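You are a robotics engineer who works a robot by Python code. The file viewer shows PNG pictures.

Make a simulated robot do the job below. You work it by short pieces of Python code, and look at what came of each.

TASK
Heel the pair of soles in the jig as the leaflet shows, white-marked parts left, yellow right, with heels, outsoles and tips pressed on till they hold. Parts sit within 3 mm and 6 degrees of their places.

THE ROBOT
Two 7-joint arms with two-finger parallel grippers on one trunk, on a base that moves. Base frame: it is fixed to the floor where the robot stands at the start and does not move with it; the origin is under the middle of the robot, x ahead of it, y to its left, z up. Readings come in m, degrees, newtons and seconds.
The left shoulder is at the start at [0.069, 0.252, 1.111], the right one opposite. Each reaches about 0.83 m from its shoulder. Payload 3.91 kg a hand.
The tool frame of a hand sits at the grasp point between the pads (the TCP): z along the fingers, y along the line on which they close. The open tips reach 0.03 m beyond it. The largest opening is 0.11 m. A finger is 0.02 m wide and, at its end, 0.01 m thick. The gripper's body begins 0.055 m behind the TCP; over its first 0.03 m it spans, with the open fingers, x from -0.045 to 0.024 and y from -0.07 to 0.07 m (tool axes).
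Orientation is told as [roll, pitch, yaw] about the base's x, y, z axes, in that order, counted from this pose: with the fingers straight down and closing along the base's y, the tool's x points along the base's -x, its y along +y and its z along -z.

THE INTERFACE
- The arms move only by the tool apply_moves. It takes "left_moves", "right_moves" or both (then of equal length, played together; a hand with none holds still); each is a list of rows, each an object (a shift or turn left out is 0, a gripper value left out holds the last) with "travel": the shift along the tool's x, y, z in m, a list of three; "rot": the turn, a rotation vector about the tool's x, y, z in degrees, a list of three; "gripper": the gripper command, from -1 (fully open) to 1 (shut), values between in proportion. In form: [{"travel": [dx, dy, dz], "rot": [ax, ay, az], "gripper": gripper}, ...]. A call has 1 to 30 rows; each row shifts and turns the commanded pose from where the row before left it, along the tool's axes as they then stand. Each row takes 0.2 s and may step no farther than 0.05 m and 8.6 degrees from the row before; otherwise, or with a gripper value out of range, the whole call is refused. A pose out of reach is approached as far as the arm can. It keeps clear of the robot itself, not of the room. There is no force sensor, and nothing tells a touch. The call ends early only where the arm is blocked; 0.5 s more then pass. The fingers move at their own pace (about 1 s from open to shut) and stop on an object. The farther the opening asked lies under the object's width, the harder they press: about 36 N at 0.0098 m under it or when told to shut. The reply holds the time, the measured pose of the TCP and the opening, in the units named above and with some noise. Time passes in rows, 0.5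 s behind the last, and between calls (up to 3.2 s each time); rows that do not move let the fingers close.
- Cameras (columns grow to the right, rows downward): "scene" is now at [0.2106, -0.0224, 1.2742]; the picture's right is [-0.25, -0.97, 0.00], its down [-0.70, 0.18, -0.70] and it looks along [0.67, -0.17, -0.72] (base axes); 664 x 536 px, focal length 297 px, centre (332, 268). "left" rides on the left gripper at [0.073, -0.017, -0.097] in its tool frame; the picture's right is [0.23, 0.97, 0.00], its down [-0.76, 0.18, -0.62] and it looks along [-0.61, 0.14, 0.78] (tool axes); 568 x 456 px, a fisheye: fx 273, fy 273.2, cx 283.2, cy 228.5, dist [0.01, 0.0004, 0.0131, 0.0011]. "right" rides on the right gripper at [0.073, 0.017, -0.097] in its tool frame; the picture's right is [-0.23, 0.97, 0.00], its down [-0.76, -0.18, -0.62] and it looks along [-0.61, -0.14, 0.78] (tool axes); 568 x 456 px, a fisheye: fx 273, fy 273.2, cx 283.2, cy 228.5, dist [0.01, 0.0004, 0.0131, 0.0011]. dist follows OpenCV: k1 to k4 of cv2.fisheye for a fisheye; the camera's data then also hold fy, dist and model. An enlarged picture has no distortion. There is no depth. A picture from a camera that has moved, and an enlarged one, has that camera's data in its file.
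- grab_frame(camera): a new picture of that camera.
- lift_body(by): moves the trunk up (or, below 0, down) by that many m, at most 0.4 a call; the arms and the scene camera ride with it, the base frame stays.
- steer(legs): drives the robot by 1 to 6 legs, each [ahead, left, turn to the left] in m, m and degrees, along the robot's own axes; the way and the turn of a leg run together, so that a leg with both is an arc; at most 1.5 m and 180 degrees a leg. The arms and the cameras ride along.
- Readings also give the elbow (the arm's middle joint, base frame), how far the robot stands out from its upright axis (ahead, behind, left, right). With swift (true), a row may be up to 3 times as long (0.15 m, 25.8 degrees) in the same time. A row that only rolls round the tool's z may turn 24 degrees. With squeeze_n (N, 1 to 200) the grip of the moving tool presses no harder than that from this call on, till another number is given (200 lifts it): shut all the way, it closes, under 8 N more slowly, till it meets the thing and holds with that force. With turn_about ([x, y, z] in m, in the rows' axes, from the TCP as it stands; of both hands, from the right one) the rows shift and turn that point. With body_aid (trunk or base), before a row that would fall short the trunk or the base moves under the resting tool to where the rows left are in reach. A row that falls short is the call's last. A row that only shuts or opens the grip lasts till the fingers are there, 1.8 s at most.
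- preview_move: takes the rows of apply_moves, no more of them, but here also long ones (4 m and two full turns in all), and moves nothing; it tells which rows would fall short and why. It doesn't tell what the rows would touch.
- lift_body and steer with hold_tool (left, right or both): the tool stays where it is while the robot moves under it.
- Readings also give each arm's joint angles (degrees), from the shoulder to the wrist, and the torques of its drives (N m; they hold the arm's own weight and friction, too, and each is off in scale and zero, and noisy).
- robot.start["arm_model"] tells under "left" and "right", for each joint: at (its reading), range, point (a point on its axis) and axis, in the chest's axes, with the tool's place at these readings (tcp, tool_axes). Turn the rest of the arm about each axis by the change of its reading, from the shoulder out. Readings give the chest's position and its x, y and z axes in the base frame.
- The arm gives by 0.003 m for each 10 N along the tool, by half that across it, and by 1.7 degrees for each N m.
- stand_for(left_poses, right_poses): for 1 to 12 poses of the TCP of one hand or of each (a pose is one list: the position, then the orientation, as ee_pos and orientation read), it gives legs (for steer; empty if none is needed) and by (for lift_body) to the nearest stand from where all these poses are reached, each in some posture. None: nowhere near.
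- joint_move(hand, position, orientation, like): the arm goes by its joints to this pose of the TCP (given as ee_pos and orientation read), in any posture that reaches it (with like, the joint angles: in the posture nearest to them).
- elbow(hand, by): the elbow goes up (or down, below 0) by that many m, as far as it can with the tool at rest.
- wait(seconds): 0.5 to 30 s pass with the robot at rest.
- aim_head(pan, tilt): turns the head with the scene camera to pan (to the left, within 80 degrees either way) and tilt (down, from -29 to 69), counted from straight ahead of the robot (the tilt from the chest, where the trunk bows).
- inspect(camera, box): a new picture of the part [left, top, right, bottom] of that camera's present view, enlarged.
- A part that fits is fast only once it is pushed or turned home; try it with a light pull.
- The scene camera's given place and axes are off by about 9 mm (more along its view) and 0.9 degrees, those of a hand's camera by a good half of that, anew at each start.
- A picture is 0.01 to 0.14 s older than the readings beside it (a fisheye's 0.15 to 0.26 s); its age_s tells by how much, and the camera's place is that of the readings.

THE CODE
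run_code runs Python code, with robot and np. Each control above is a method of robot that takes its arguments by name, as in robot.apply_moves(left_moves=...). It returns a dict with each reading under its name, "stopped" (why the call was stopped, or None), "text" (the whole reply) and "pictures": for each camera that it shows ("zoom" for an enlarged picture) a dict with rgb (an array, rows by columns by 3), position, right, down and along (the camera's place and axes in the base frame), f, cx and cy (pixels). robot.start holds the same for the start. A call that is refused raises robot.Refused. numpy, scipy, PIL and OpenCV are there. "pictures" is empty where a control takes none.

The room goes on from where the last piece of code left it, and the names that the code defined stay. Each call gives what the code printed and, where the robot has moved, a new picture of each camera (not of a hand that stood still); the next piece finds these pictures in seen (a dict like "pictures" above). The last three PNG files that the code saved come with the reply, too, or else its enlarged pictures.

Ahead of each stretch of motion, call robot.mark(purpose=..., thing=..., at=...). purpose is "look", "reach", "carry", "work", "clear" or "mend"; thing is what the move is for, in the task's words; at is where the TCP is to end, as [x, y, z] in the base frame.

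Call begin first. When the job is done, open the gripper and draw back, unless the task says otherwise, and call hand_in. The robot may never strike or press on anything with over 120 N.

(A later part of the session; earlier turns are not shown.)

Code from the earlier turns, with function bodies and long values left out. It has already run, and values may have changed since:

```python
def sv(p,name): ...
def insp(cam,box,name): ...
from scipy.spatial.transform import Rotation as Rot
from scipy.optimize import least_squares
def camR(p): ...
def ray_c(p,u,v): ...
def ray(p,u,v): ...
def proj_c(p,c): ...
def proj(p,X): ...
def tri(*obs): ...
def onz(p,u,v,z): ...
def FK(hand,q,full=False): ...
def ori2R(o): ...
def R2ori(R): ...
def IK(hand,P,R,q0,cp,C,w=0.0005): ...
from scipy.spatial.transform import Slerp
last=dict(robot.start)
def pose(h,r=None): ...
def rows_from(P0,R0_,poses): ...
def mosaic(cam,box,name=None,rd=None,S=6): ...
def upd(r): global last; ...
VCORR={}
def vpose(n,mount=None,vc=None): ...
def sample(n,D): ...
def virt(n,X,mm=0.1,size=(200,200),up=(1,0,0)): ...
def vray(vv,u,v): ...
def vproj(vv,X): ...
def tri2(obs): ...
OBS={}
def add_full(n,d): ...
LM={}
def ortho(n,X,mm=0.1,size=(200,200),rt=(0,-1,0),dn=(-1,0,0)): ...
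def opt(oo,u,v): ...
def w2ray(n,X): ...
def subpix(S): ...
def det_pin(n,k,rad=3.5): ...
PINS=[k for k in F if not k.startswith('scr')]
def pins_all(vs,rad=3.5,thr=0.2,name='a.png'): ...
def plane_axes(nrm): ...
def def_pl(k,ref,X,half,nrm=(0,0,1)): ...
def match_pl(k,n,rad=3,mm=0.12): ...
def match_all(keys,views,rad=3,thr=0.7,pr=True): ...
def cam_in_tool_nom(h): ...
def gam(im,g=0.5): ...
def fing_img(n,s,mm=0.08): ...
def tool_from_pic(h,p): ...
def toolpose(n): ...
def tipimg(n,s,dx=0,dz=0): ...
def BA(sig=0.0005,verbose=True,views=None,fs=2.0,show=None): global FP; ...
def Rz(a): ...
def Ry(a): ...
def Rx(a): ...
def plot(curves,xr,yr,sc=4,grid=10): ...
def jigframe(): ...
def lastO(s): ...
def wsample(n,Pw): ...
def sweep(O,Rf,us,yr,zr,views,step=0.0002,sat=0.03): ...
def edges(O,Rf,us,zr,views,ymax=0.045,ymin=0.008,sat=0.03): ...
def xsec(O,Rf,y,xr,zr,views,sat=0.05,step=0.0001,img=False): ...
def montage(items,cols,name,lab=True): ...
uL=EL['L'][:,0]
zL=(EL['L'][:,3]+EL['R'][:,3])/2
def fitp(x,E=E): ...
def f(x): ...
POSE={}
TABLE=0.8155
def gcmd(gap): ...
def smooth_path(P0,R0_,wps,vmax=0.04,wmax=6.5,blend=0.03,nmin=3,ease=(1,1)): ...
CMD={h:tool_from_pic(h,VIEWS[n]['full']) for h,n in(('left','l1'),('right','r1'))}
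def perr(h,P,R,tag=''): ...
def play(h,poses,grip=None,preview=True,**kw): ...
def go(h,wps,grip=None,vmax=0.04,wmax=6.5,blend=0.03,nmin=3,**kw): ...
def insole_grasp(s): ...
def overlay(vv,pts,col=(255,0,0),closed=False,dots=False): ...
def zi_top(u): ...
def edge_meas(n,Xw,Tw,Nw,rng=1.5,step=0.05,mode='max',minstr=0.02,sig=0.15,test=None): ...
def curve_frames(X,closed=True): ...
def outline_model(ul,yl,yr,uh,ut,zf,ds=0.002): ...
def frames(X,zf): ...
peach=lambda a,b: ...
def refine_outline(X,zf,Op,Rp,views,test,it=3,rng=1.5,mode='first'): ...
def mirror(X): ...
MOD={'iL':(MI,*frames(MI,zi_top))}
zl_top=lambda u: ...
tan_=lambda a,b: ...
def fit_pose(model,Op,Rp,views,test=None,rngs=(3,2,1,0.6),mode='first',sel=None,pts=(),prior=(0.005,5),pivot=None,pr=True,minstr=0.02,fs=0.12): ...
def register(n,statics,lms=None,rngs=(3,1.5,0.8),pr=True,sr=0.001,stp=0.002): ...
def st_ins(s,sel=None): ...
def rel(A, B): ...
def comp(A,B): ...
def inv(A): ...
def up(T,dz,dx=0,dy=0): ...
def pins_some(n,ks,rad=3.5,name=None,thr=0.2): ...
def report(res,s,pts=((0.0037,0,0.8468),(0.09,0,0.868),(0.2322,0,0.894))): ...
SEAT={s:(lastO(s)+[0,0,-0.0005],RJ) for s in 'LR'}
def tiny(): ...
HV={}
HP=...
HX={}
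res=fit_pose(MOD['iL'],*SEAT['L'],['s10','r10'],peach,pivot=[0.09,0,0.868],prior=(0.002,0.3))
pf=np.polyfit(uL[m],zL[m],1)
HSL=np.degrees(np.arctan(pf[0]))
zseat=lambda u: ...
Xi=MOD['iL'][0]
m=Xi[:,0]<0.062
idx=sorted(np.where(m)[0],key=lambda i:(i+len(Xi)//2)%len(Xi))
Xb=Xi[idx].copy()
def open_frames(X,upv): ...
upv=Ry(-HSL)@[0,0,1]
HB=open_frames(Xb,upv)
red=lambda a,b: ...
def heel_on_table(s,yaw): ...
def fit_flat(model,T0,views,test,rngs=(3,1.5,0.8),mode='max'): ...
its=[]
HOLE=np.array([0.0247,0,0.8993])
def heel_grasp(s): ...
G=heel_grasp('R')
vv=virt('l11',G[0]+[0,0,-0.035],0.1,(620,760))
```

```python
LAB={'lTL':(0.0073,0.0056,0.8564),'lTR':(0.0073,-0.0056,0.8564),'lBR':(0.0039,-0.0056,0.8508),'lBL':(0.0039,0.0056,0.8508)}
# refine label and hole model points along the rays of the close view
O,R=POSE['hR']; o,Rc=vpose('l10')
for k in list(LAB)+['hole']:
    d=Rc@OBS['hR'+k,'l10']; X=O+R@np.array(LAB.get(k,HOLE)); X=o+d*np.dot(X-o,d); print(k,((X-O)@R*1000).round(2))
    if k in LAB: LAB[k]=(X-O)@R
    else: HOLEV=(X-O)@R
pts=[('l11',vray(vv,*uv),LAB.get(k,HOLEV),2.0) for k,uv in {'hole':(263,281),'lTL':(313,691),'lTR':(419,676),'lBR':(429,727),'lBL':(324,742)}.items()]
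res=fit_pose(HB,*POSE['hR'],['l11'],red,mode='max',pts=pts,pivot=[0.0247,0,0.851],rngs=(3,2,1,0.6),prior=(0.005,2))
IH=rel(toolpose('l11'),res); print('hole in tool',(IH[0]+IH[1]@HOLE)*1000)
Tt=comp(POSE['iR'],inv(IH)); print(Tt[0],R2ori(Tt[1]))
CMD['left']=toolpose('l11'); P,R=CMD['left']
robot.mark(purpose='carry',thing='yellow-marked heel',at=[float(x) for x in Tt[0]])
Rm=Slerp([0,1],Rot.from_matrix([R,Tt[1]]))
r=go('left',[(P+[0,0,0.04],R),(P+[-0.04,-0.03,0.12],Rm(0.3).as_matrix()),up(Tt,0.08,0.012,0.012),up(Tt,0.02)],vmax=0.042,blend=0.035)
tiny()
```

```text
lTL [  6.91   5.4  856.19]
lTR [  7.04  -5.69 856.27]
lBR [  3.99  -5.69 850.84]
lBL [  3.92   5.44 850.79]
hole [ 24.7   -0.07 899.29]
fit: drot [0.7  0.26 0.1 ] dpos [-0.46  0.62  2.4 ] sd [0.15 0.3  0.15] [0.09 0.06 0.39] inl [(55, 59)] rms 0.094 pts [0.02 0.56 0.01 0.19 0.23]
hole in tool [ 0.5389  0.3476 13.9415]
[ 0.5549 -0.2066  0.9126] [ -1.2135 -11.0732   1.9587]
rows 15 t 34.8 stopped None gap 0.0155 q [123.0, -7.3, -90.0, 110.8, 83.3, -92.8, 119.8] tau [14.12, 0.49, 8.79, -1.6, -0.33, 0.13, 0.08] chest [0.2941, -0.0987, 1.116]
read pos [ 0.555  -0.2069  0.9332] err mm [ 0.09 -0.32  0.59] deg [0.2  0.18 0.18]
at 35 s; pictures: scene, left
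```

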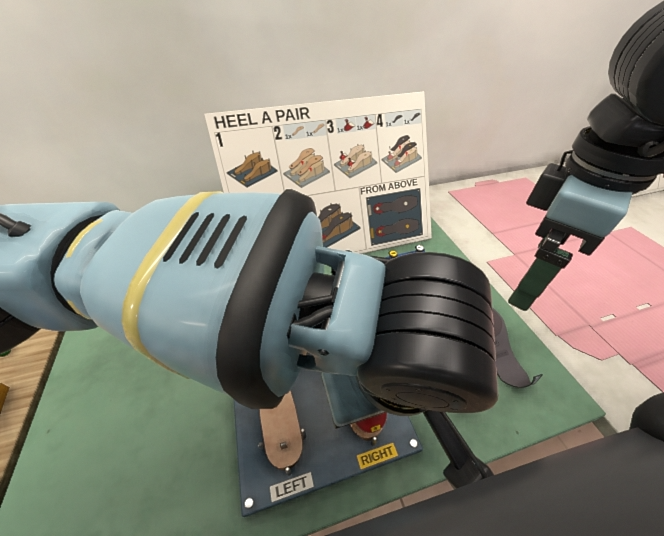

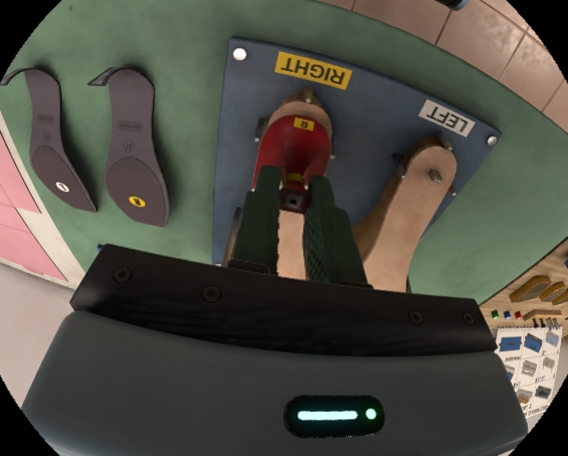

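```python
mosaic('left',[0,35,480,290],'l12'); mosaic('right',[355,90,545,200],'r12'); mosaic('scene',[245,400,425,505],'s12')
perr('left',*toolpose('l12'),'pic')
match_all(['labL','labR','oR','oR37','oRmm'],['l12'],rad=6); register('l12',[],sr=0.002,pr=False)
pins_some('l12',['Rheel','Rh_r','Rh_l','Lh_l','Lheel'],name='b.png',rad=1.5)
register('l12',[st_ins('L'),st_ins('R',MOD['iR'][0][:,0]<0.012)],sr=0.002,rngs=(1.5,0.8))
VCORR['r12']=VCORR['r10'].copy(); match_all(['labL','labR','oR37'],['r12'],rad=6); register('r12',[],sr=0.002,pr=False)
register('r12',[st_ins('L',MOD['iL'][0][:,0]<0.05),st_ins('R',MOD['iR'][0][:,0]<0.05)],sr=0.002,rngs=(1.5,0.8))
match_all(['labL','labR'],['s12'],rad=6); register('s12',[],pr=False); pins_some('s12',['Lheel','Lh_r','Lh_l','Rheel'],rad=1.5); register('s12',[st_ins('L',MOD['iL'][0][:,0]<0.06)],sr=0.002)
perr('left',*toolpose('l12'),'true')
g=comp(toolpose('l12'),IH)
def rep_h(res,s):
    d=rel(POSE['i'+s],res); print('heel vs insole: rot',np.degrees(Rot.from_matrix(d[1]).as_rotvec()).round(2),'socket',((d[0]+d[1]@[0.0247,0,0.851]-[0.0247,0,0.851])*1000).round(2),'top',((d[0]+d[1]@HOLE-HOLE)*1000).round(2))
rep_h(g,'R')
its=[];V12={}
for n in('l12','r12','s12'):
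    vv=virt(n,g[0]+g[1]@[0.026,0,0.862],0.16,(440,560)); V12[n]=vv; vv['rgb']=gam(vv['rgb'],0.7); overlay(vv,HB[0][::2]@g[1].T+g[0],(0,255,255),dots=True)
    its.append((overlay(vv,np.array(list(LAB.values())+[HOLEV])@g[1].T+g[0],(0,0,255),dots=True),n))
montage(its,3,'a.png')
```

```text
pic pos [ 0.5549 -0.2068  0.9328] err mm [ 0.   -0.19  0.23] deg [-0.    0.22  0.14]
labL  l12:0.98
labR  l12:0.97
oR  l12:0.91
oR37  l12:0.94
oRmm  l12:0.90
reg l12 [ 0.241 -0.027  0.122] [ 1.11 -2.33 -0.76] sd [0.17 0.19 0.15] inl [(133, 135), (20, 21)] rms 0.066 lm {'labL': 0.2, 'labR': 0.13, 'oR': 0.06, 'oR37': 0.06, 'oRmm': 0.0, 'Rh_r': 0.1, 'Rh_l': 0.14, 'Lheel': 0.4}
labL  r12:0.97
labR  r12:0.98
oR37  r12:0.93
reg r12 [-0.027 -0.002 -0.038] [ 0.86 -1.79 -1.19] sd [0.3  0.24 0.58] inl [(24, 24), (36, 43)] rms 0.084 lm {'labL': 0.11, 'labR': 0.04, 'oR37': 0.06}
labL  s12:0.98
labR  s12:0.98
reg s12 [-0.003 -0.005  0.019] [ 0.58 -0.49 -0.84] sd [0.35 0.35 0.35] inl [(69, 69)] rms 0.073 lm {'labL': 0.09, 'labR': 0.03, 'Lheel': 0.38, 'Lh_r': 0.1, 'Lh_l': 0.28, 'Rheel': 0.06}
true pos [ 0.556  -0.2086  0.9322] err mm [ 1.11 -1.98 -0.41] deg [0.24 0.2  0.26]
heel vs insole: rot [0.24 0.19 0.26] socket [ 0.81 -1.81 19.58] top [ 0.97 -2.01 19.58]
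at 35 s; pictures: b.png, a.png
```

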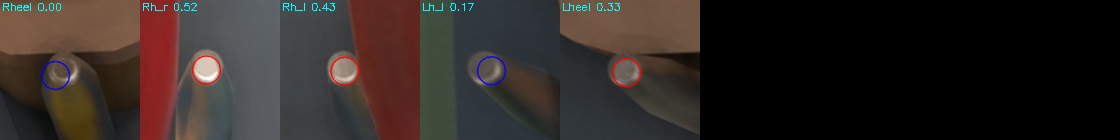

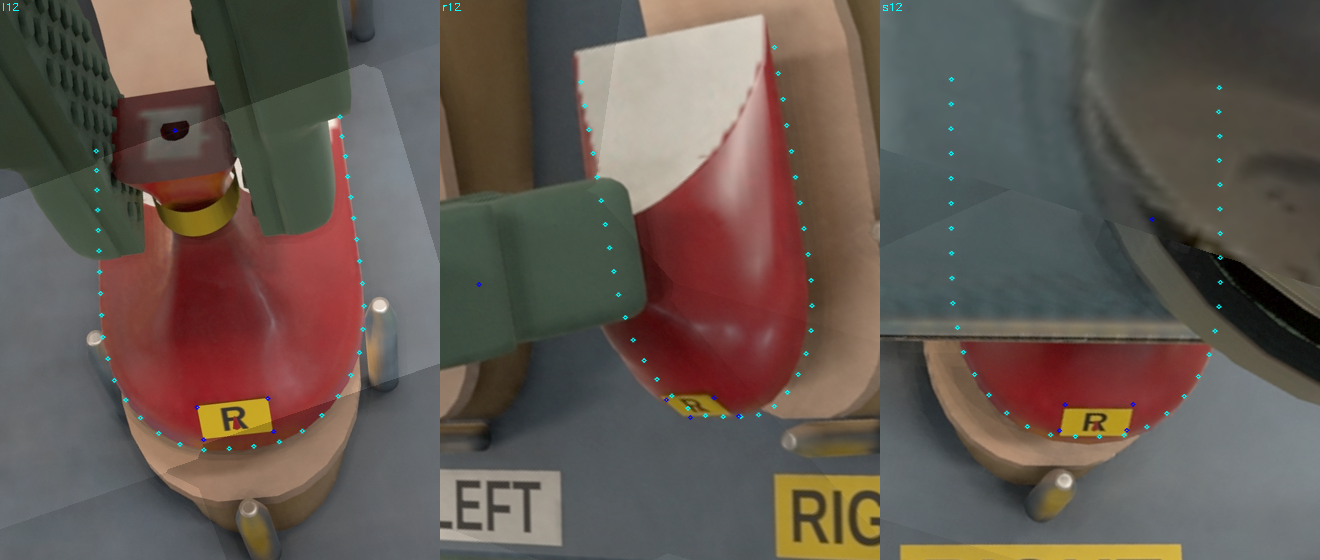

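```python
redx=lambda a,b:(a[0]>a[1]*1.6)&(b[0]/(b[1]+1.)<0.85*a[0]/(a[1]+1.))
vv11=virt('l11',G[0]+[0,0,-0.035],0.1,(620,760))
def cam_pts(n,src): return [(n,d,X,w) for (_,d,X,w) in src]
pp=cam_pts('l12',pts)
pp+=[('s12',vray(V12['s12'],u-880,v),LAB[k],1.0) for k,(u,v) in {'lTL':(1063,408),'lTR':(1133,408),'lBR':(1129,435),'lBL':(1060,436)}.items()]
pp+=[('r12',vray(V12['r12'],u-440,v),np.array(X),1.0) for (u,v),X in [((765,15),(0.0654,-0.0225,0.858)),((574,52),(0.0654,0.0225,0.858))]]
res=fit_pose(HB,*g,['l12','r12','s12'],redx,mode='max',pts=pp,pivot=[0.0247,0,0.851],rngs=(2,1.2,0.7),prior=(0.005,2)); rep_h(res,'R')
its=[]
for n in('l12','r12','s12'):
    vv=V12[n]; vv.pop('ov'); overlay(vv,HB[0][::2]@res[1].T+res[0],(0,255,255),dots=True)
    its.append((overlay(vv,np.array(list(LAB.values())+[HOLEV])@res[1].T+res[0],(0,0,255),dots=True),n))
montage(its,3,'a.png')
```

```text
fit: drot [ 0.22 -0.28  0.41] dpos [-0.37  0.06  0.75] sd [0.14 0.23 0.13] [0.07 0.05 0.1 ] inl [(52, 59), (26, 41), (11, 24)] rms 0.149 pts [0.11 0.71 0.06 0.21 0.4  0.46 0.46 0.64 0.68 0.55 0.88]
heel vs insole: rot [ 0.45 -0.1   0.67] socket [ 0.44 -1.73 20.33] top [ 0.36 -2.11 20.33]
at 35 s; pictures: a.png
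```

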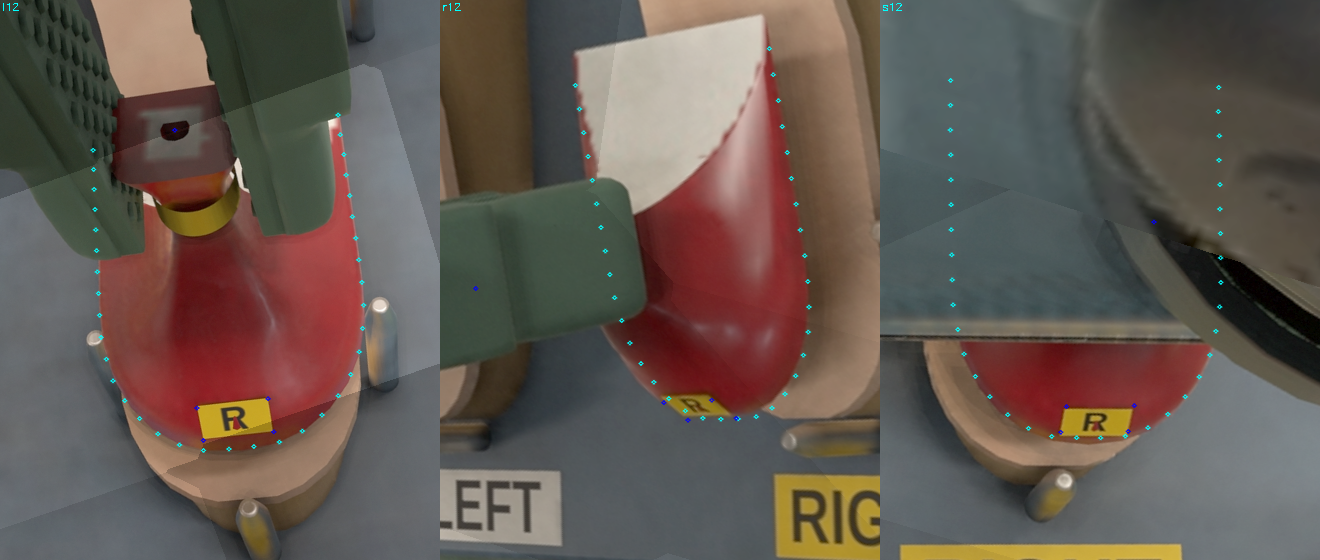

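```python
CMD['left']=toolpose('l12'); IH=rel(toolpose('l12'),res); Tt=up(comp(POSE['iR'],inv(IH)),0,0,-0.0003)
r=play('left',[up(Tt,0.018),up(Tt,0.014),up(Tt,0.010),up(Tt,0.007)])
def look_heel(i,s,pts,inhand=True,g=None,right=True):
    l,r_='l%d'%i,'r%d'%i; o='L' if s=='R' else 'R'
    mosaic('left',[215,35,480,240] if s=='R' else [90,20,400,240],l); mosaic('right',[440,90,545,200] if s=='R' else [450,110,545,215],r_)
    match_all(['labL','labR'],[l],rad=6,pr=False); register(l,[],sr=0.002,pr=False)
    register(l,[st_ins(o,MOD['i'+o][0][:,0]<0.11)],sr=0.002,rngs=(1.5,0.8))
    VCORR[r_]=VCORR['r12'].copy(); match_all(['labL','labR'],[r_],rad=6,pr=False); register(r_,[],sr=0.002,pr=False)
    register(r_,[st_ins('L',MOD['iL'][0][:,0]<0.05)],sr=0.002,rngs=(1.5,0.8))
    perr('left',*toolpose(l),'true')
    g=g or comp(toolpose(l),IH); rep_h(g,s)
    res=fit_pose(HB,*g,[l,r_],redx,mode='max',pts=cam_pts(l,pts) if inhand else (),pivot=[0.0247,0,0.851],rngs=(2,1.2,0.7),prior=(0.003,1)); rep_h(res,s)
    its=[]
    for n in(l,r_):
        vv=virt(n,res[0]+res[1]@[0.026,0,0.862],0.16,(440,560)); vv['rgb']=gam(vv['rgb'],0.7); overlay(vv,HB[0][::4]@res[1].T+res[0],(0,255,255),dots=True)
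        its.append((overlay(vv,np.array(list(LAB.values())+[HOLEV])@res[1].T+res[0],(0,0,255),dots=True),n))
    montage(its,2,'a.png'); return res
res=look_heel(13,'R',pts)
```

```text
rows 4 t 35.8 stopped None gap 0.0155 q [121.9, -7.1, -91.6, 111.6, 81.3, -91.9, 120.0] tau [14.52, 0.43, 8.72, -0.76, -0.38, 0.15, 0.08] chest [0.2941, -0.0987, 1.116]
read pos [ 0.5565 -0.2051  0.92  ] err mm [0.91 1.61 1.12] deg [ 0.23 -0.5   0.05]
reg l13 [ 0.006 -0.    -0.002] [ 0.02 -1.57  0.63] sd [0.17 0.18 0.24] inl [(106, 110)] rms 0.098 lm {'labL': 0.23, 'labR': 0.07}
reg r13 [-0.001  0.003 -0.013] [ 0.82 -1.64 -1.7 ] sd [0.37 0.61 0.66] inl [(17, 17)] rms 0.046 lm {'labL': 0.12, 'labR': 0.02}
true pos [ 0.5554 -0.2067  0.92  ] err mm [-0.22 -0.03  1.16] deg [ 0.21 -0.55  0.11]
heel vs insole: rot [ 0.18 -0.55  0.1 ] socket [ 0.36 -0.14  8.18] top [-0.11 -0.3   8.18]
fit: drot [ 0.73  0.5  -0.16] dpos [ 0.53  0.06 -1.1 ] sd [0.33 0.19 0.13] [0.07 0.05 0.11] inl [(53, 58), (36, 45)] rms 0.102 pts [1.1  0.48 0.14 0.16 0.17]
heel vs insole: rot [ 0.94 -0.08 -0.06] socket [ 0.89 -0.1   7.08] top [ 0.83 -0.89  7.07]
at 36 s; pictures: scene, left, a.png
```

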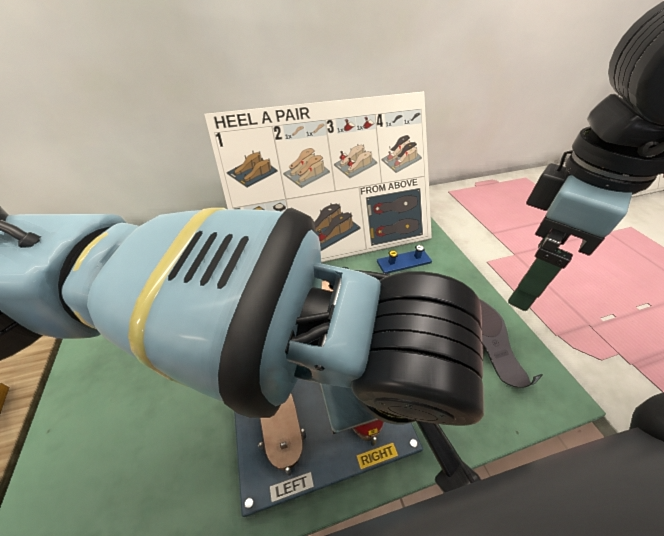

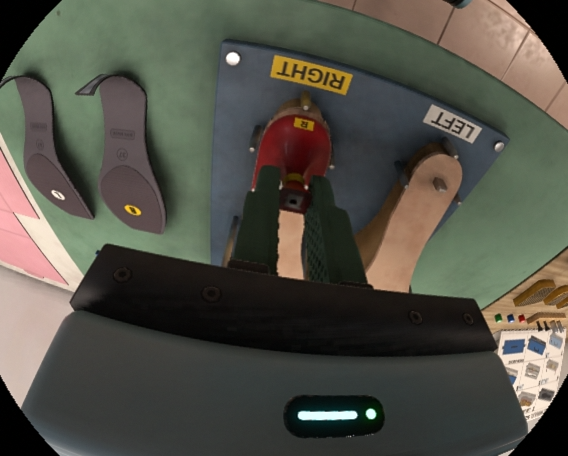

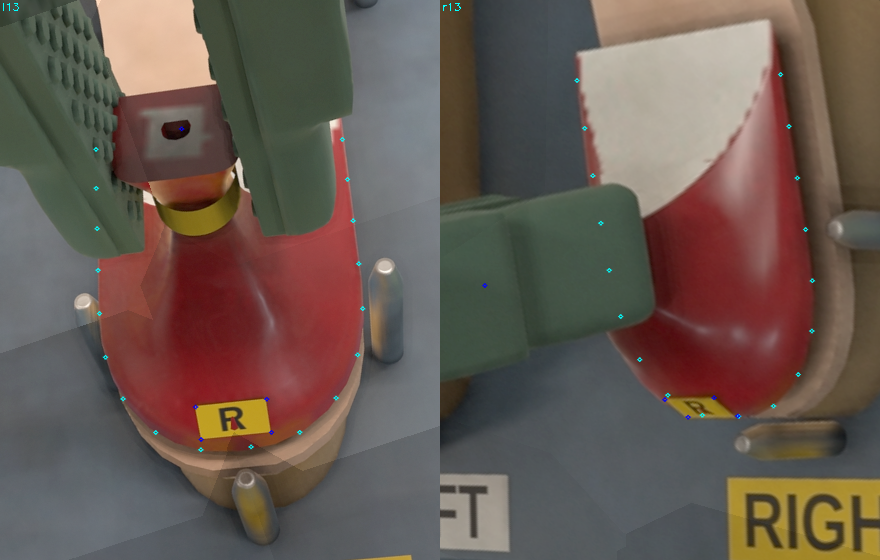

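```python
def force_est(h,r1,r0):
    q=np.array(r1[h+'_joint angles']);P,R,pts_,axs=FK(h,q,True);C=np.array(r1['chest axes']).T
    J=np.array([np.cross(a,P-p) for a,p in zip(axs,pts_)]); dt=np.array(r1[h+'_joint torques'])-np.array(r0[h+'_joint torques'])
    return (C@np.linalg.lstsq(J,dt,rcond=None)[0]).round(1)
robot.mark(purpose='work',thing='yellow-marked heel',at=[float(x) for x in Tt[0]])
r0=dict(last); T0=up(Tt,0,-0.0004,0)
r=play('left',[up(T0,0.0035),up(T0,0.0),up(T0,-0.003,0.0003),up(T0,-0.006,0.0006),up(T0,-0.0095,0.0009)])
print('F',force_est('left',last,r0))
res=look_heel(14,'R',pts)
```

```text
rows 5 t 37.2 stopped None gap 0.0156 q [121.1, -6.9, -92.3, 111.7, 80.1, -91.3, 120.2] tau [8.2, 0.61, 0.41, -1.3, 0.16, 0.71, 0.07] chest [0.2935, -0.0994, 1.1149]
read pos [ 0.5549 -0.2055  0.9133] err mm [-1.19  1.19 10.92] deg [-0.25 -0.72  0.06]
F [  2.   -1.6 -26.7]
reg l14 [ 0.009 -0.01   0.125] [ 0.75 -1.09  0.89] sd [0.29 0.26 0.33] inl [(112, 117)] rms 0.097 lm {'labL': 0.36, 'labR': 0.46}
reg r14 [ 0.002  0.005 -0.009] [ 3.09 -1.79 -1.13] sd [0.37 0.64 0.7 ] inl [(10, 10)] rms 0.054 lm {'labL': 0.15, 'labR': 0.01}
true pos [ 0.5544 -0.2069  0.9136] err mm [-1.66 -0.17 11.21] deg [-0.4  -0.72  0.15]
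heel vs insole: rot [-0.43 -0.7   0.14] socket [-0.42 -0.87  1.73] top [-1.01 -0.5   1.73]
fit: drot [2.34 1.84 0.61] dpos [-0.07  0.41 -0.28] sd [0.26 0.32 0.17] [0.09 0.05 0.11] inl [(54, 59), (41, 48)] rms 0.124 pts [2.52 0.33 0.26 0.18 0.53]
heel vs insole: rot [1.98 1.05 0.75] socket [-0.47 -0.45  1.45] top [ 0.42 -2.12  1.42]
at 37 s; pictures: scene, left, a.png
```

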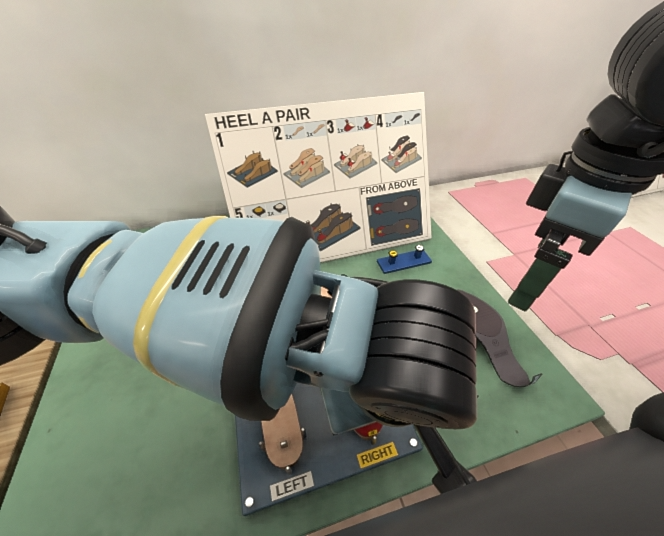

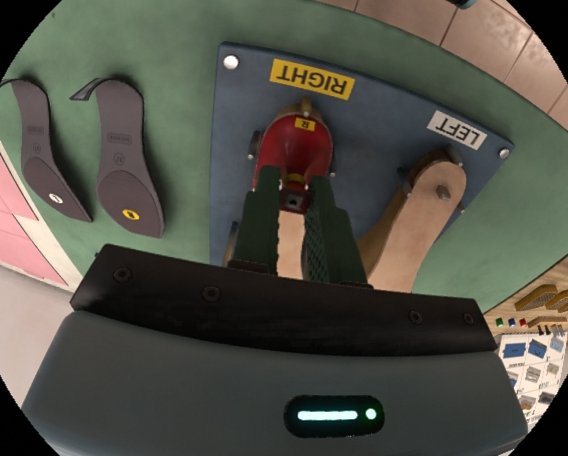

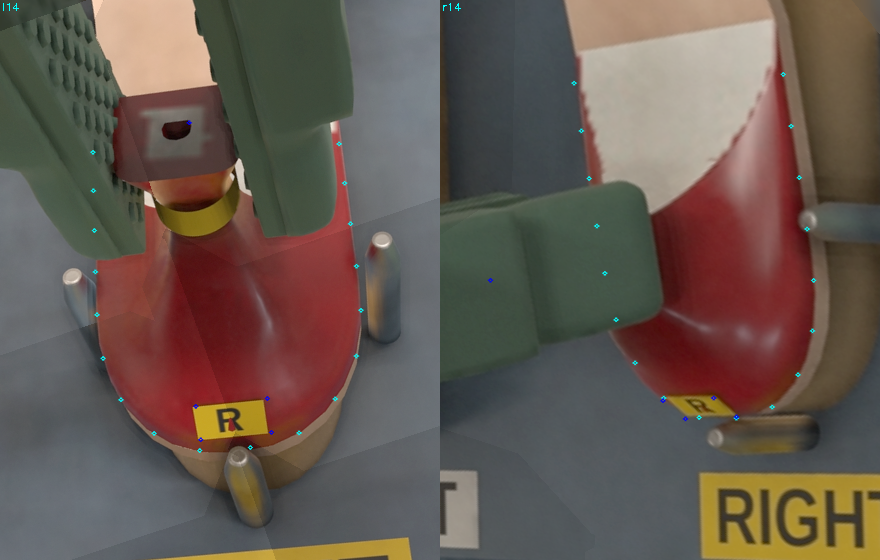

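```python
c=POSE['iR'][0]+POSE['iR'][1]@[0.03,-0.02,0.85]
a=virt('r14',c,0.09,(500,760)); b=virt('r10',c,0.09,(500,760))
montage([(gam(a['rgb'],0.7),'pressed'),(gam(b['rgb'],0.7),'before')],2,'a.png')
pins_some('l14',['Rheel','Rh_r','Rh_l','Lh_l','Lheel','Lh_r'],name='b.png',rad=1.5)
register('l14',[st_ins('L',MOD['iL'][0][:,0]<0.11)],sr=0.002,rngs=(1.5,0.8)); perr('left',*toolpose('l14'),'true'); rep_h(comp(toolpose('l14'),IH),'R')
```

```text
reg l14 [ 0.187 -0.215  0.007] [ 0.14 -1.05 -0.19] sd [0.3  0.25 0.29] inl [(112, 117)] rms 0.102 lm {'labL': 0.25, 'labR': 0.23, 'Rheel': 0.62, 'Rh_r': 0.03, 'Rh_l': 0.15, 'Lheel': 0.76, 'Lh_r': 0.81}
true pos [ 0.5541 -0.2068  0.9129] err mm [-1.95 -0.06 10.51] deg [-0.22 -0.92  0.03]
heel vs insole: rot [-0.26 -0.91  0.02] socket [-0.48 -0.57  1.04] top [-1.25 -0.35  1.04]
at 37 s; pictures: a.png, b.png
```

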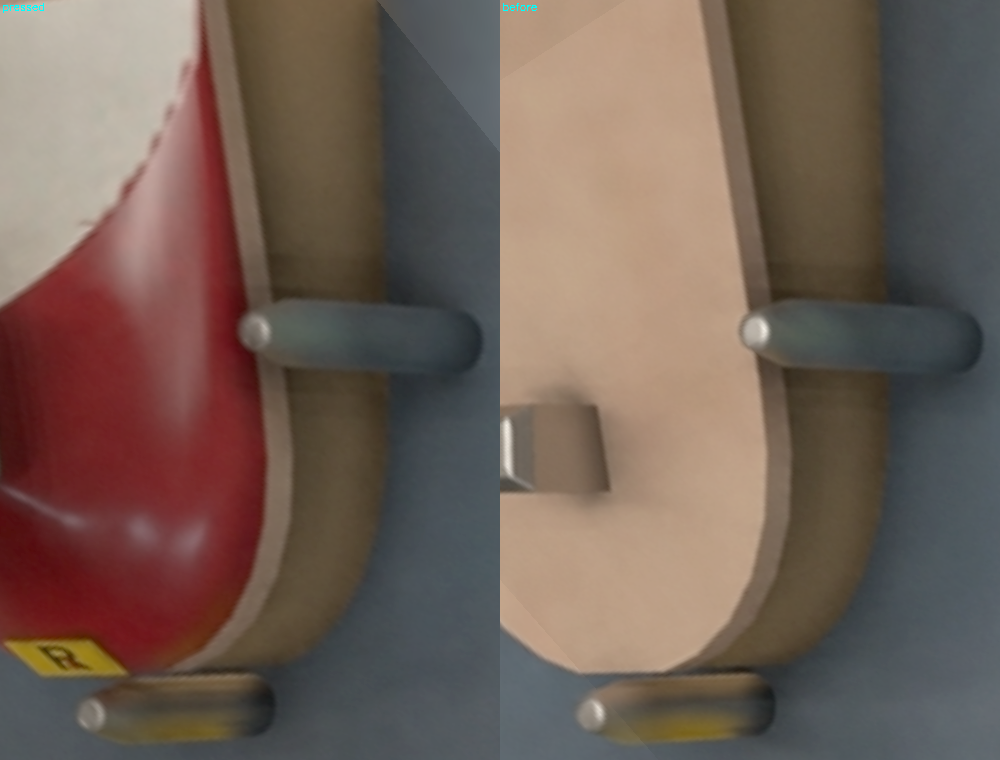

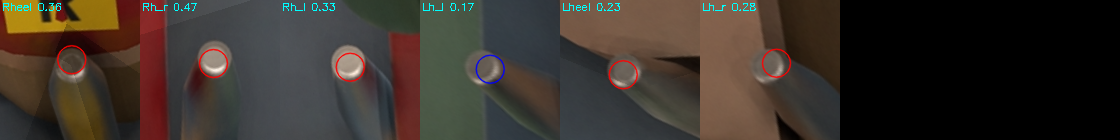

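```python
r=play('left',[up(T0,-0.004,0.0004),up(T0,0.001),up(T0,0.0045)])
print('F',force_est('left',last,r0))
mosaic('right',[440,90,545,200],'r15'); VCORR['r15']=VCORR['r14'].copy(); match_all(['labL','labR'],['r15'],rad=6,pr=False); register('r15',[],sr=0.002)
a=virt('r15',c,0.12,(400,700)); b=virt('r14',c,0.12,(400,700))
montage([(gam(a['rgb'],0.7),'pulled'),(gam(b['rgb'],0.7),'pressed')],2,'a.png')
```

```text
rows 3 t 38.1 stopped None gap 0.0155 q [121.3, -6.9, -91.7, 111.7, 80.8, -91.7, 120.0] tau [14.41, 1.3, 8.76, -0.78, -0.22, -0.24, 0.03] chest [0.2948, -0.1001, 1.1149]
read pos [ 0.5557 -0.2064  0.9161] err mm [ 0.51  0.32 -0.28] deg [-0.17 -0.21 -0.02]
F [0.5 2.  0.6]
reg r15 [-0.005 -0.002 -0.026] [ 1.42 -1.84 -1.77] sd [0.54 1.02 1.15] inl [] rms None lm {'labL': 0.09, 'labR': 0.08}
at 38 s; pictures: scene, a.png
```

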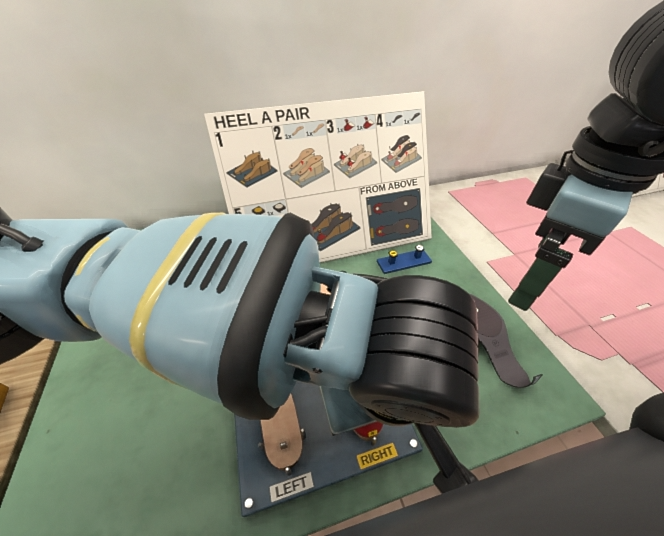

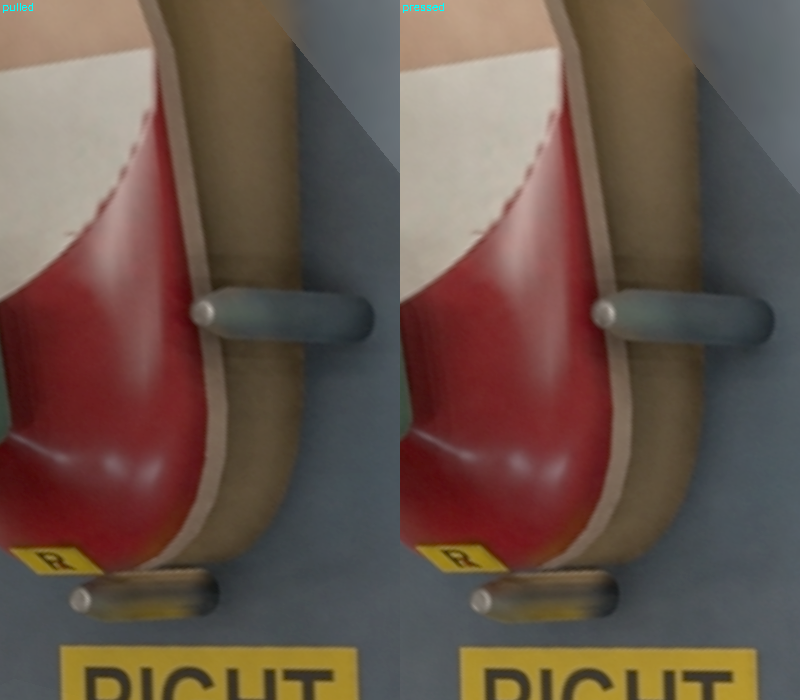

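```python
mosaic('left',[215,35,480,240],'l15')
match_all(['labL','labR'],['l15'],rad=6,pr=False); register('l15',[],sr=0.002,pr=False)
pins_some('l15',['Rheel','Rh_r','Rh_l'],rad=1.5)
register('l15',[st_ins('L',MOD['iL'][0][:,0]<0.11)],sr=0.002,rngs=(1.5,0.8)); perr('left',*toolpose('l15'),'true'); rep_h(comp(toolpose('l15'),IH),'R')
c2=POSE['iR'][0]+POSE['iR'][1]@[0.012,0,0.85]
montage([(gam(virt(n,c2,0.1,(560,420))['rgb'],0.7),n) for n in('l15','l14')],2,'a.png')
```

```text
reg l15 [ 0.023 -0.332 -0.008] [-0.64 -2.14 -3.71] sd [0.32 0.2  0.26] inl [(112, 117)] rms 0.097 lm {'labL': 0.23, 'labR': 0.12, 'Rheel': 0.71, 'Rh_r': 0.17, 'Rh_l': 0.44}
true pos [ 0.5541 -0.2066  0.9125] err mm [-1.11  0.12 -3.84] deg [-0.13 -0.51  0.04]
heel vs insole: rot [-0.15 -0.5   0.04] socket [-0.97 -0.3   0.68] top [-1.39 -0.17  0.68]
at 38 s; pictures: a.png
```

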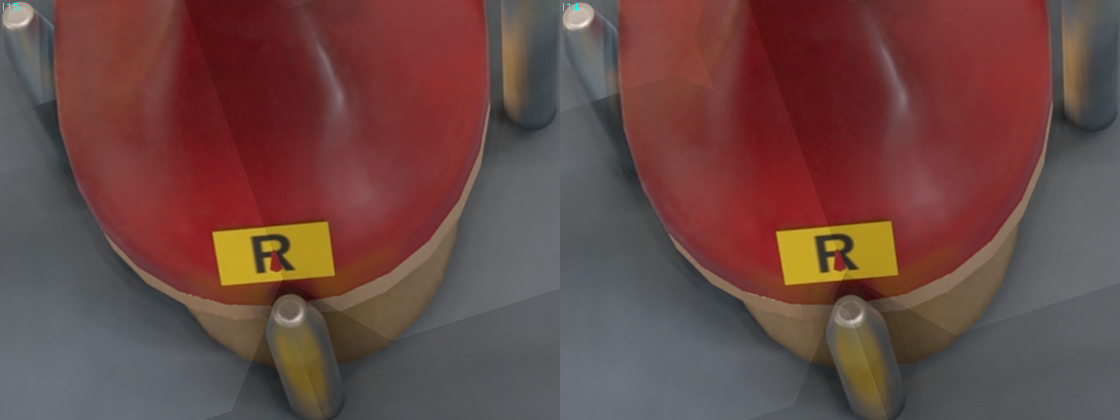

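```python
g_=robot.grab_frame(camera='left'); print(g_['text'],g_['taken'],g_['pictures']['left']['age_s'])
r=upd(robot.wait(seconds=0.5)); print(r['time_s'],r['left_ee_pos'],r['left_orientation'],r['left_joint angles'],r['left_joint torques'],r['chest position'])
mosaic('left',[215,35,480,240],'l16')
match_all(['labL','labR'],['l16'],rad=6,pr=False); register('l16',[],sr=0.002,pr=False)
pins_some('l16',['Rheel','Rh_r','Rh_l'],rad=1.5)
register('l16',[st_ins('L',MOD['iL'][0][:,0]<0.11)],sr=0.002,rngs=(1.5,0.8)); perr('left',*toolpose('l16'),'true'); rep_h(comp(toolpose('l16'),IH),'R')
montage([(gam(virt(n,c2,0.1,(560,420))['rgb'],0.7),n) for n in('l16','l14')],2,'a.png')
```

```text
taken  0.191
38.6 [0.5557, -0.2063, 0.9161] [-1.6, -11.0, 1.6] [121.2, -6.8, -91.7, 111.8, 80.7, -91.7, 120.0] [14.69, 1.4, 8.36, -0.78, -0.14, -0.37, 0.01] [0.2948, -0.1001, 1.115]
reg l16 [ 0.016 -0.021  0.014] [ 0.29 -2.05 -1.01] sd [0.21 0.17 0.2 ] inl [(107, 115)] rms 0.097 lm {'labL': 0.23, 'labR': 0.07, 'Rheel': 1.11, 'Rh_r': 0.2, 'Rh_l': 0.6}
true pos [ 0.5546 -0.2065  0.9148] err mm [-0.55  0.24 -1.55] deg [-0.17 -0.19  0.08]
heel vs insole: rot [-0.17 -0.18  0.08] socket [-0.74 -0.23  2.96] top [-0.9  -0.09  2.96]
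at 39 s; pictures: scene, a.png
```

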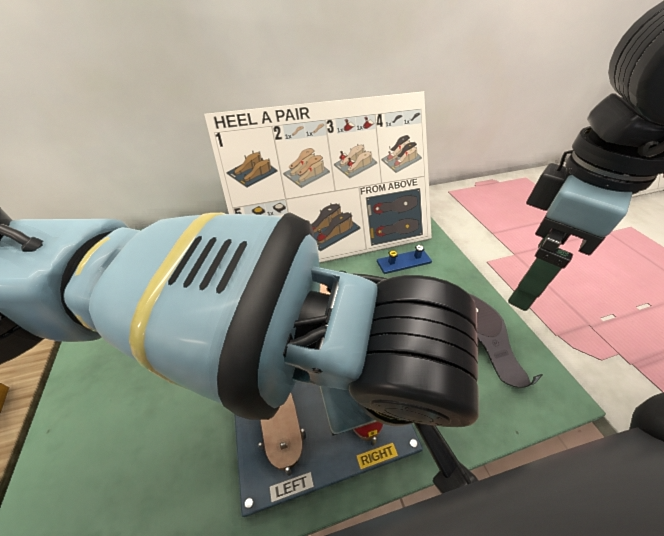

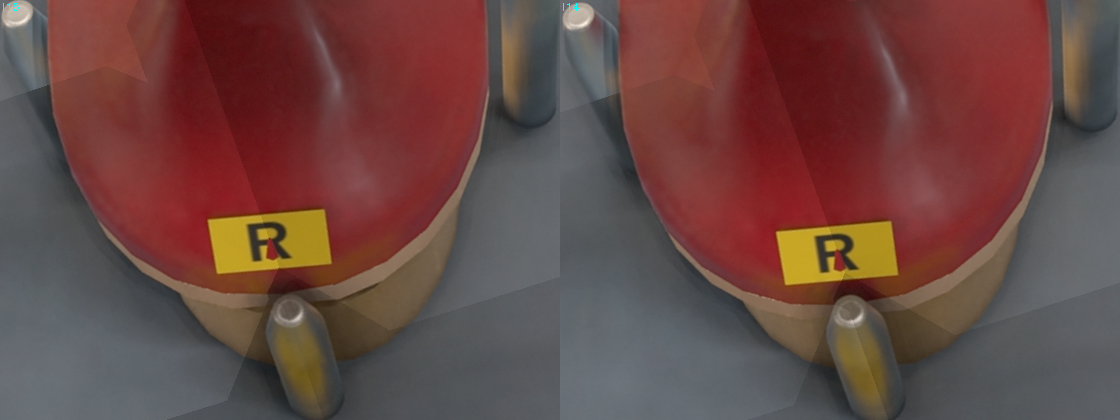

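```python
def settle(): 
    r=upd(robot.wait(seconds=0.5)); return r
T=up(T0,0.0,0.0005)
r=play('left',[up(T0,0.002,0.0003),T])
robot.mark(purpose='clear',thing='yellow-marked heel',at=[float(x) for x in T[0]+[0,0,0.05]])
r=play('left',[T],grip=gcmd(0.04))
G=heel_grasp('L'); print(G[0])
robot.mark(purpose='reach',thing='white-marked heel',at=[float(x) for x in G[0]])
P,R=CMD['left']
ps=smooth_path(P,R,[(P+[-0.004,0,0.065],R),(G[0]+[-0.03,-0.02,0.09],G[1]),(G[0]+[0,0,0.028],G[1])],vmax=0.047,blend=0.035)
r=play('left',ps); settle()
```

```text
rows 2 t 39.2 stopped None gap 0.0155 q [121.0, -6.8, -92.1, 111.8, 80.2, -91.5, 120.1] tau [13.41, 1.37, 6.93, -0.62, -0.08, -0.23, 0.09] chest [0.2947, -0.1001, 1.115]
read pos [ 0.5562 -0.206   0.913 ] err mm [0.51 0.7  1.12] deg [-0.16 -0.31 -0.02]
rows 1 t 40.0 stopped None gap 0.0406 q [120.9, -6.8, -92.2, 111.9, 80.1, -91.4, 120.1] tau [14.74, 0.71, 8.56, -0.86, -0.38, 0.12, 0.04] chest [0.2948, -0.0999, 1.115]
read pos [ 0.555  -0.2047  0.9128] err mm [-0.69  2.    0.92] deg [-0.16 -0.31 -0.02]
[0.9279 0.0866 0.8792]
rows 15 t 43.4 stopped None gap 0.0406 q [117.4, 14.1, -85.2, 42.0, 85.4, -91.0, 35.4] tau [23.42, 0.29, 5.89, -0.05, -0.22, 0.27, 0.08] chest [0.2944, -0.0998, 1.1144]
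read pos [0.9283 0.0884 0.9106] err mm [0.38 1.78 3.43] deg [-0.26 -0.34 -0.16]
at 44 s; pictures: scene, left
```

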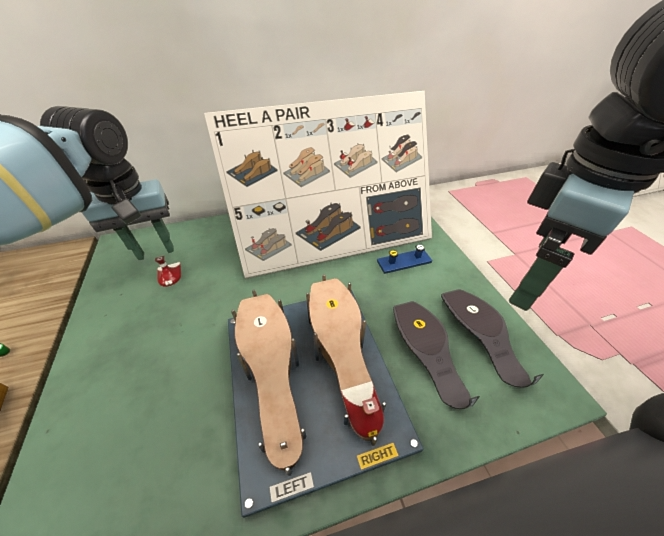

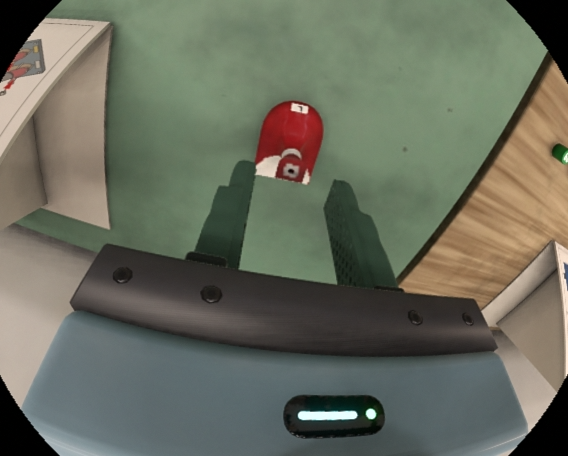

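```python
mosaic('left',[240,85,430,200],'l17'); mosaic('scene',[225,270,425,515],'s17'); mosaic('right',[355,90,545,270],'r17')
perr('left',*toolpose('l17'),'pic')
match_all(['sp1'],['l17'],rad=6)
register('l17',[(HB,*POSE['hL'],red,'max',None)],rngs=(5,3,1.5,0.8),sr=0.001)
perr('left',*toolpose('l17'),'true')
O,R=POSE['hL']; vv=virt('l17',O+R@[0.022,0,0.87],0.1,(620,720)); vv['rgb']=gam(vv['rgb'],0.8); overlay(vv,HB[0][::2]@R.T+O,(0,255,255),dots=True)
im=overlay(vv,np.array(list(LAB.values())+[HOLEV])@R.T+O,(0,0,255),dots=True); V17=vv
pins_some('s17',PINS); match_all(['labL','labR'],['s17'],pr=False); register('s17',[])
VCORR['r17']=VCORR['r12'].copy(); match_all(['labL','labR','oR37'],['r17'],rad=6,pr=False); register('r17',[st_ins('L',MOD['iL'][0][:,0]<0.08)],sr=0.002)
res=fit_pose(MOD['iR'],*POSE['iR'],['s17','r17'],peach,pivot=[0.09,0,0.868],prior=(0.002,0.3),sel=MOD['iR'][0][:,0]>0.07); report(res,'R'); POSE['iR']=res
v2=virt('s17',res[0]+res[1]@[0.035,0,0.87],0.13,(500,720)); overlay(v2,HB[0][::2]@res[1].T+res[0],(0,255,255),dots=True)
im2=overlay(v2,np.array(list(LAB.values())+[HOLEV])@res[1].T+res[0],(0,0,255),dots=True)
montage([(im,'l17'),(im2,'s17')],2,'a.png')
```

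```text
pic pos [0.9275 0.0884 0.9093] err mm [-0.45  1.75  2.13] deg [-0.12 -0.37 -0.22]
sp1  l17:0.99
reg l17 [-0.002 -0.001  0.001] [ 1.65 -1.02 -1.42] sd [0.11 0.1  0.38] inl [(65, 67)] rms 0.093 lm {'sp1': 0.32}
true pos [0.9291 0.0873 0.9079] err mm [1.2  0.72 0.71] deg [-0.12 -0.37 -0.22]
reg s17 [-0.001 -0.004 -0.005] [ 0.48 -0.41 -0.55] sd [0.18 0.18 0.17] inl [] rms None lm {'Lheel': 0.01, 'Rheel': 0.08, 'Lh_l': 0.06, 'Lh_r': 0.11, 'Rh_l': 0.12, 'Rh_r': 0.06, 'Lm_l': 0.03, 'Lm_r': 0.1, 'Rm_l': 0.07, 'Rm_r': 0.1, 'Lf_l': 0.1, 'Lf_r': 0.03, 'Rf_l': 0.08, 'Rf_r': 0.09, 'Ltoe': 0.05, 'Rtoe': 0.08, 'labL': 0.04, 'labR': 0.05}
reg r17 [-0.027  0.038 -0.16 ] [ 0.71 -0.99 -2.18] sd [0.6  0.29 0.64] inl [(87, 87)] rms 0.071 lm {'labL': 0.17, 'labR': 0.06, 'oR37': 0.05}
fit: drot [ 0.07 -0.   -0.06] dpos [ 0.17  0.08 -0.  ] sd [0.11 0.08 0.04] [0.09 0.04 0.09] inl [(185, 186), (45, 45)] rms 0.069 pts 
rot [-0.09  0.05  0.02] offs [array([-0.13,  0.93,  0.03]), array([-0.11,  0.99, -0.04]), array([-0.09,  1.07, -0.16])]
at 44 s; pictures: a.png
```

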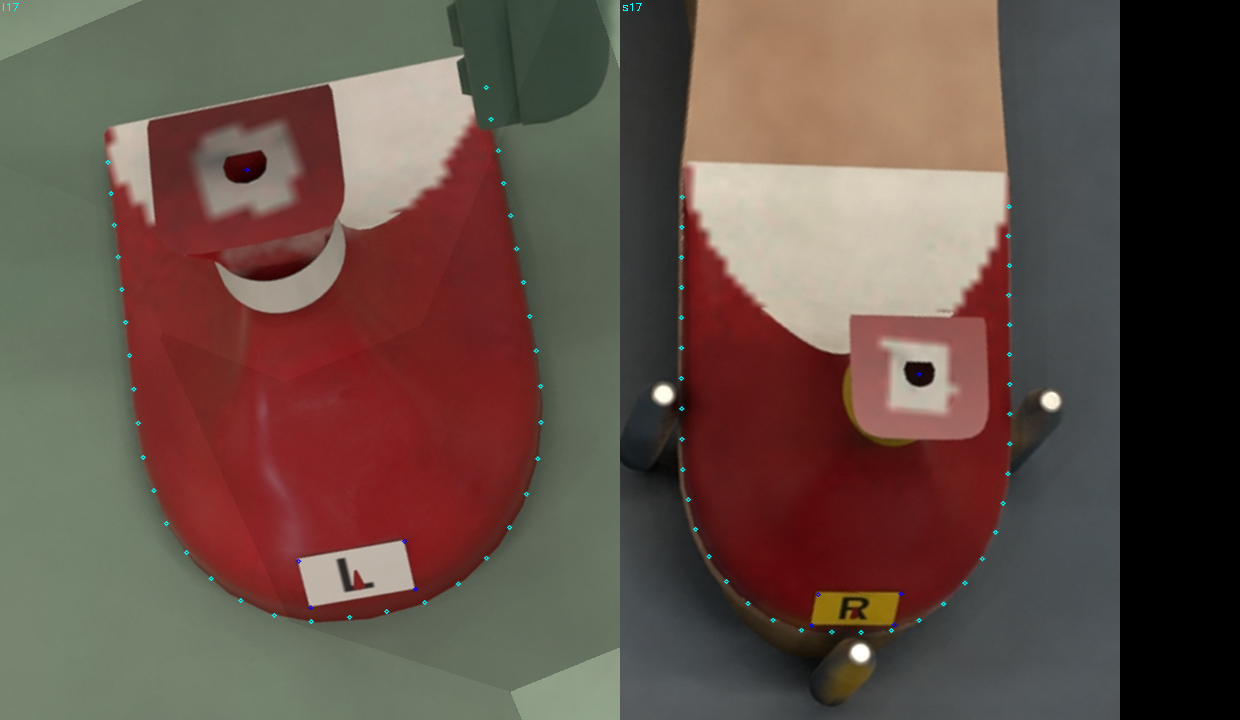

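```python
CMD['left']=toolpose('l17'); G=heel_grasp('L')
r=go('left',[G],vmax=0.015)
r=play('left',[G],grip=1.0)
mosaic('left',[240,95,345,220],'l18')
VCORR['l18']=VCORR['l17'].copy()
vv=virt('l18',G[0]+[0,0,-0.04],0.1,(620,760)); sv({'rgb':gam(vv['rgb'],0.8)},'a.png')
```

```text
rows 4 t 45.0 stopped None gap 0.0406 q [114.7, 13.9, -87.0, 41.8, 85.6, -88.1, 36.0] tau [23.55, 0.32, 6.06, 0.02, -0.22, 0.22, 0.07] chest [0.2946, -0.0999, 1.1184]
read pos [0.9254 0.0865 0.8816] err mm [-2.52 -0.12  2.43] deg [-0.01  0.1   0.34]
rows 1 t 45.7 stopped None gap 0.0155 q [114.7, 14.0, -86.9, 41.8, 85.6, -88.1, 36.0] tau [23.69, 0.45, 5.91, -0.34, -0.15, 0.12, 0.03] chest [0.2946, -0.1001, 1.1185]
read pos [0.9254 0.0864 0.8816] err mm [-2.52 -0.22  2.43] deg [-0.01  0.1   0.34]
at 46 s; pictures: scene, left, a.png
```

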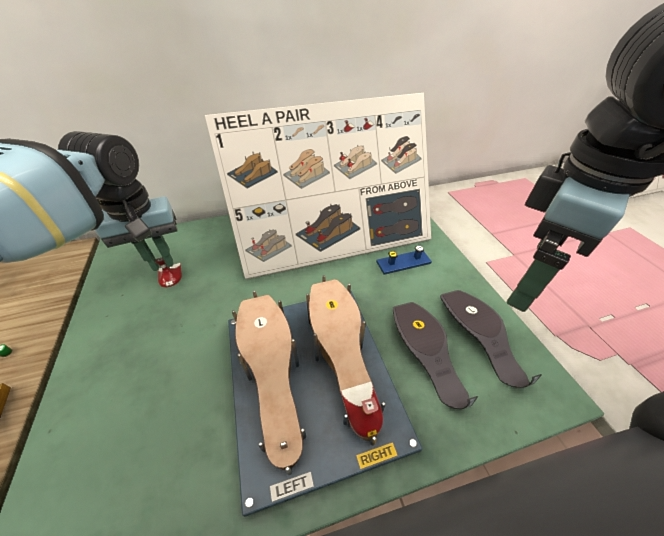

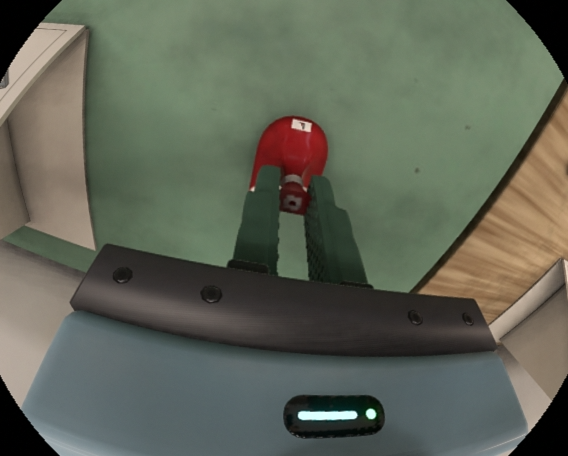

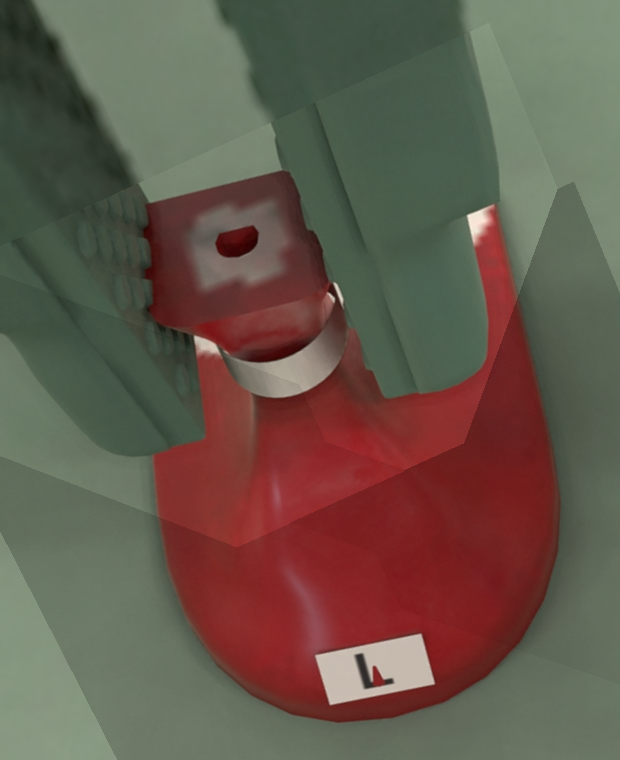

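```python
pts=[('l18',vray(vv,*uv),LAB.get(k,HOLEV),2.0) for k,uv in {'hole':(237,240),'lTL':(315,655),'lTR':(422,633),'lBR':(435,683),'lBL':(330,705)}.items()]
res=fit_pose(HB,*POSE['hL'],['l18'],red,mode='max',pts=pts,pivot=[0.0247,0,0.851],rngs=(3,2,1,0.6),prior=(0.005,2))
IH=rel(toolpose('l18'),res); print('hole in tool',(IH[0]+IH[1]@HOLE)*1000)
Tt=comp(POSE['iL'],inv(IH)); print(Tt[0],R2ori(Tt[1]))
CMD['left']=toolpose('l18'); P,R=CMD['left']
robot.mark(purpose='carry',thing='white-marked heel',at=[float(x) for x in Tt[0]])
Rm=Slerp([0,1],Rot.from_matrix([R,Tt[1]]))
r=go('left',[(P+[0,0,0.04],R),(np.array([0.80,0.06,0.995]),Rm(0.4).as_matrix()),up(Tt,0.08,0.012,0.008),up(Tt,0.02)],vmax=0.042,blend=0.035); settle()
mosaic('left',[90,20,400,240],'l19'); mosaic('right',[450,110,545,215],'r19'); mosaic('scene',[235,400,425,515],'s19')
tiny()
```

```text
fit: drot [-0.68  0.2   0.37] dpos [2.27 0.59 1.33] sd [0.18 0.37 0.17] [0.11 0.07 0.5 ] inl [(55, 58)] rms 0.119 pts [0.02 0.25 0.02 0.2  0.1 ]
hole in tool [-1.1148  0.3799 15.0221]
[ 0.549  -0.0984  0.9133] [  0.4859 -11.3865   2.327 ]
rows 16 t 49.4 stopped None gap 0.0155 q [123.2, 9.3, -90.3, 130.9, 84.1, -94.6, 123.6] tau [14.94, 0.84, 7.97, -1.63, -0.2, -0.01, -0.01] chest [0.294, -0.1001, 1.1188]
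read pos [ 0.5464 -0.0982  0.9356] err mm [-2.57  0.16  2.31] deg [ 0.01 -0.01 -0.02]
at 50 s; pictures: scene, left
```

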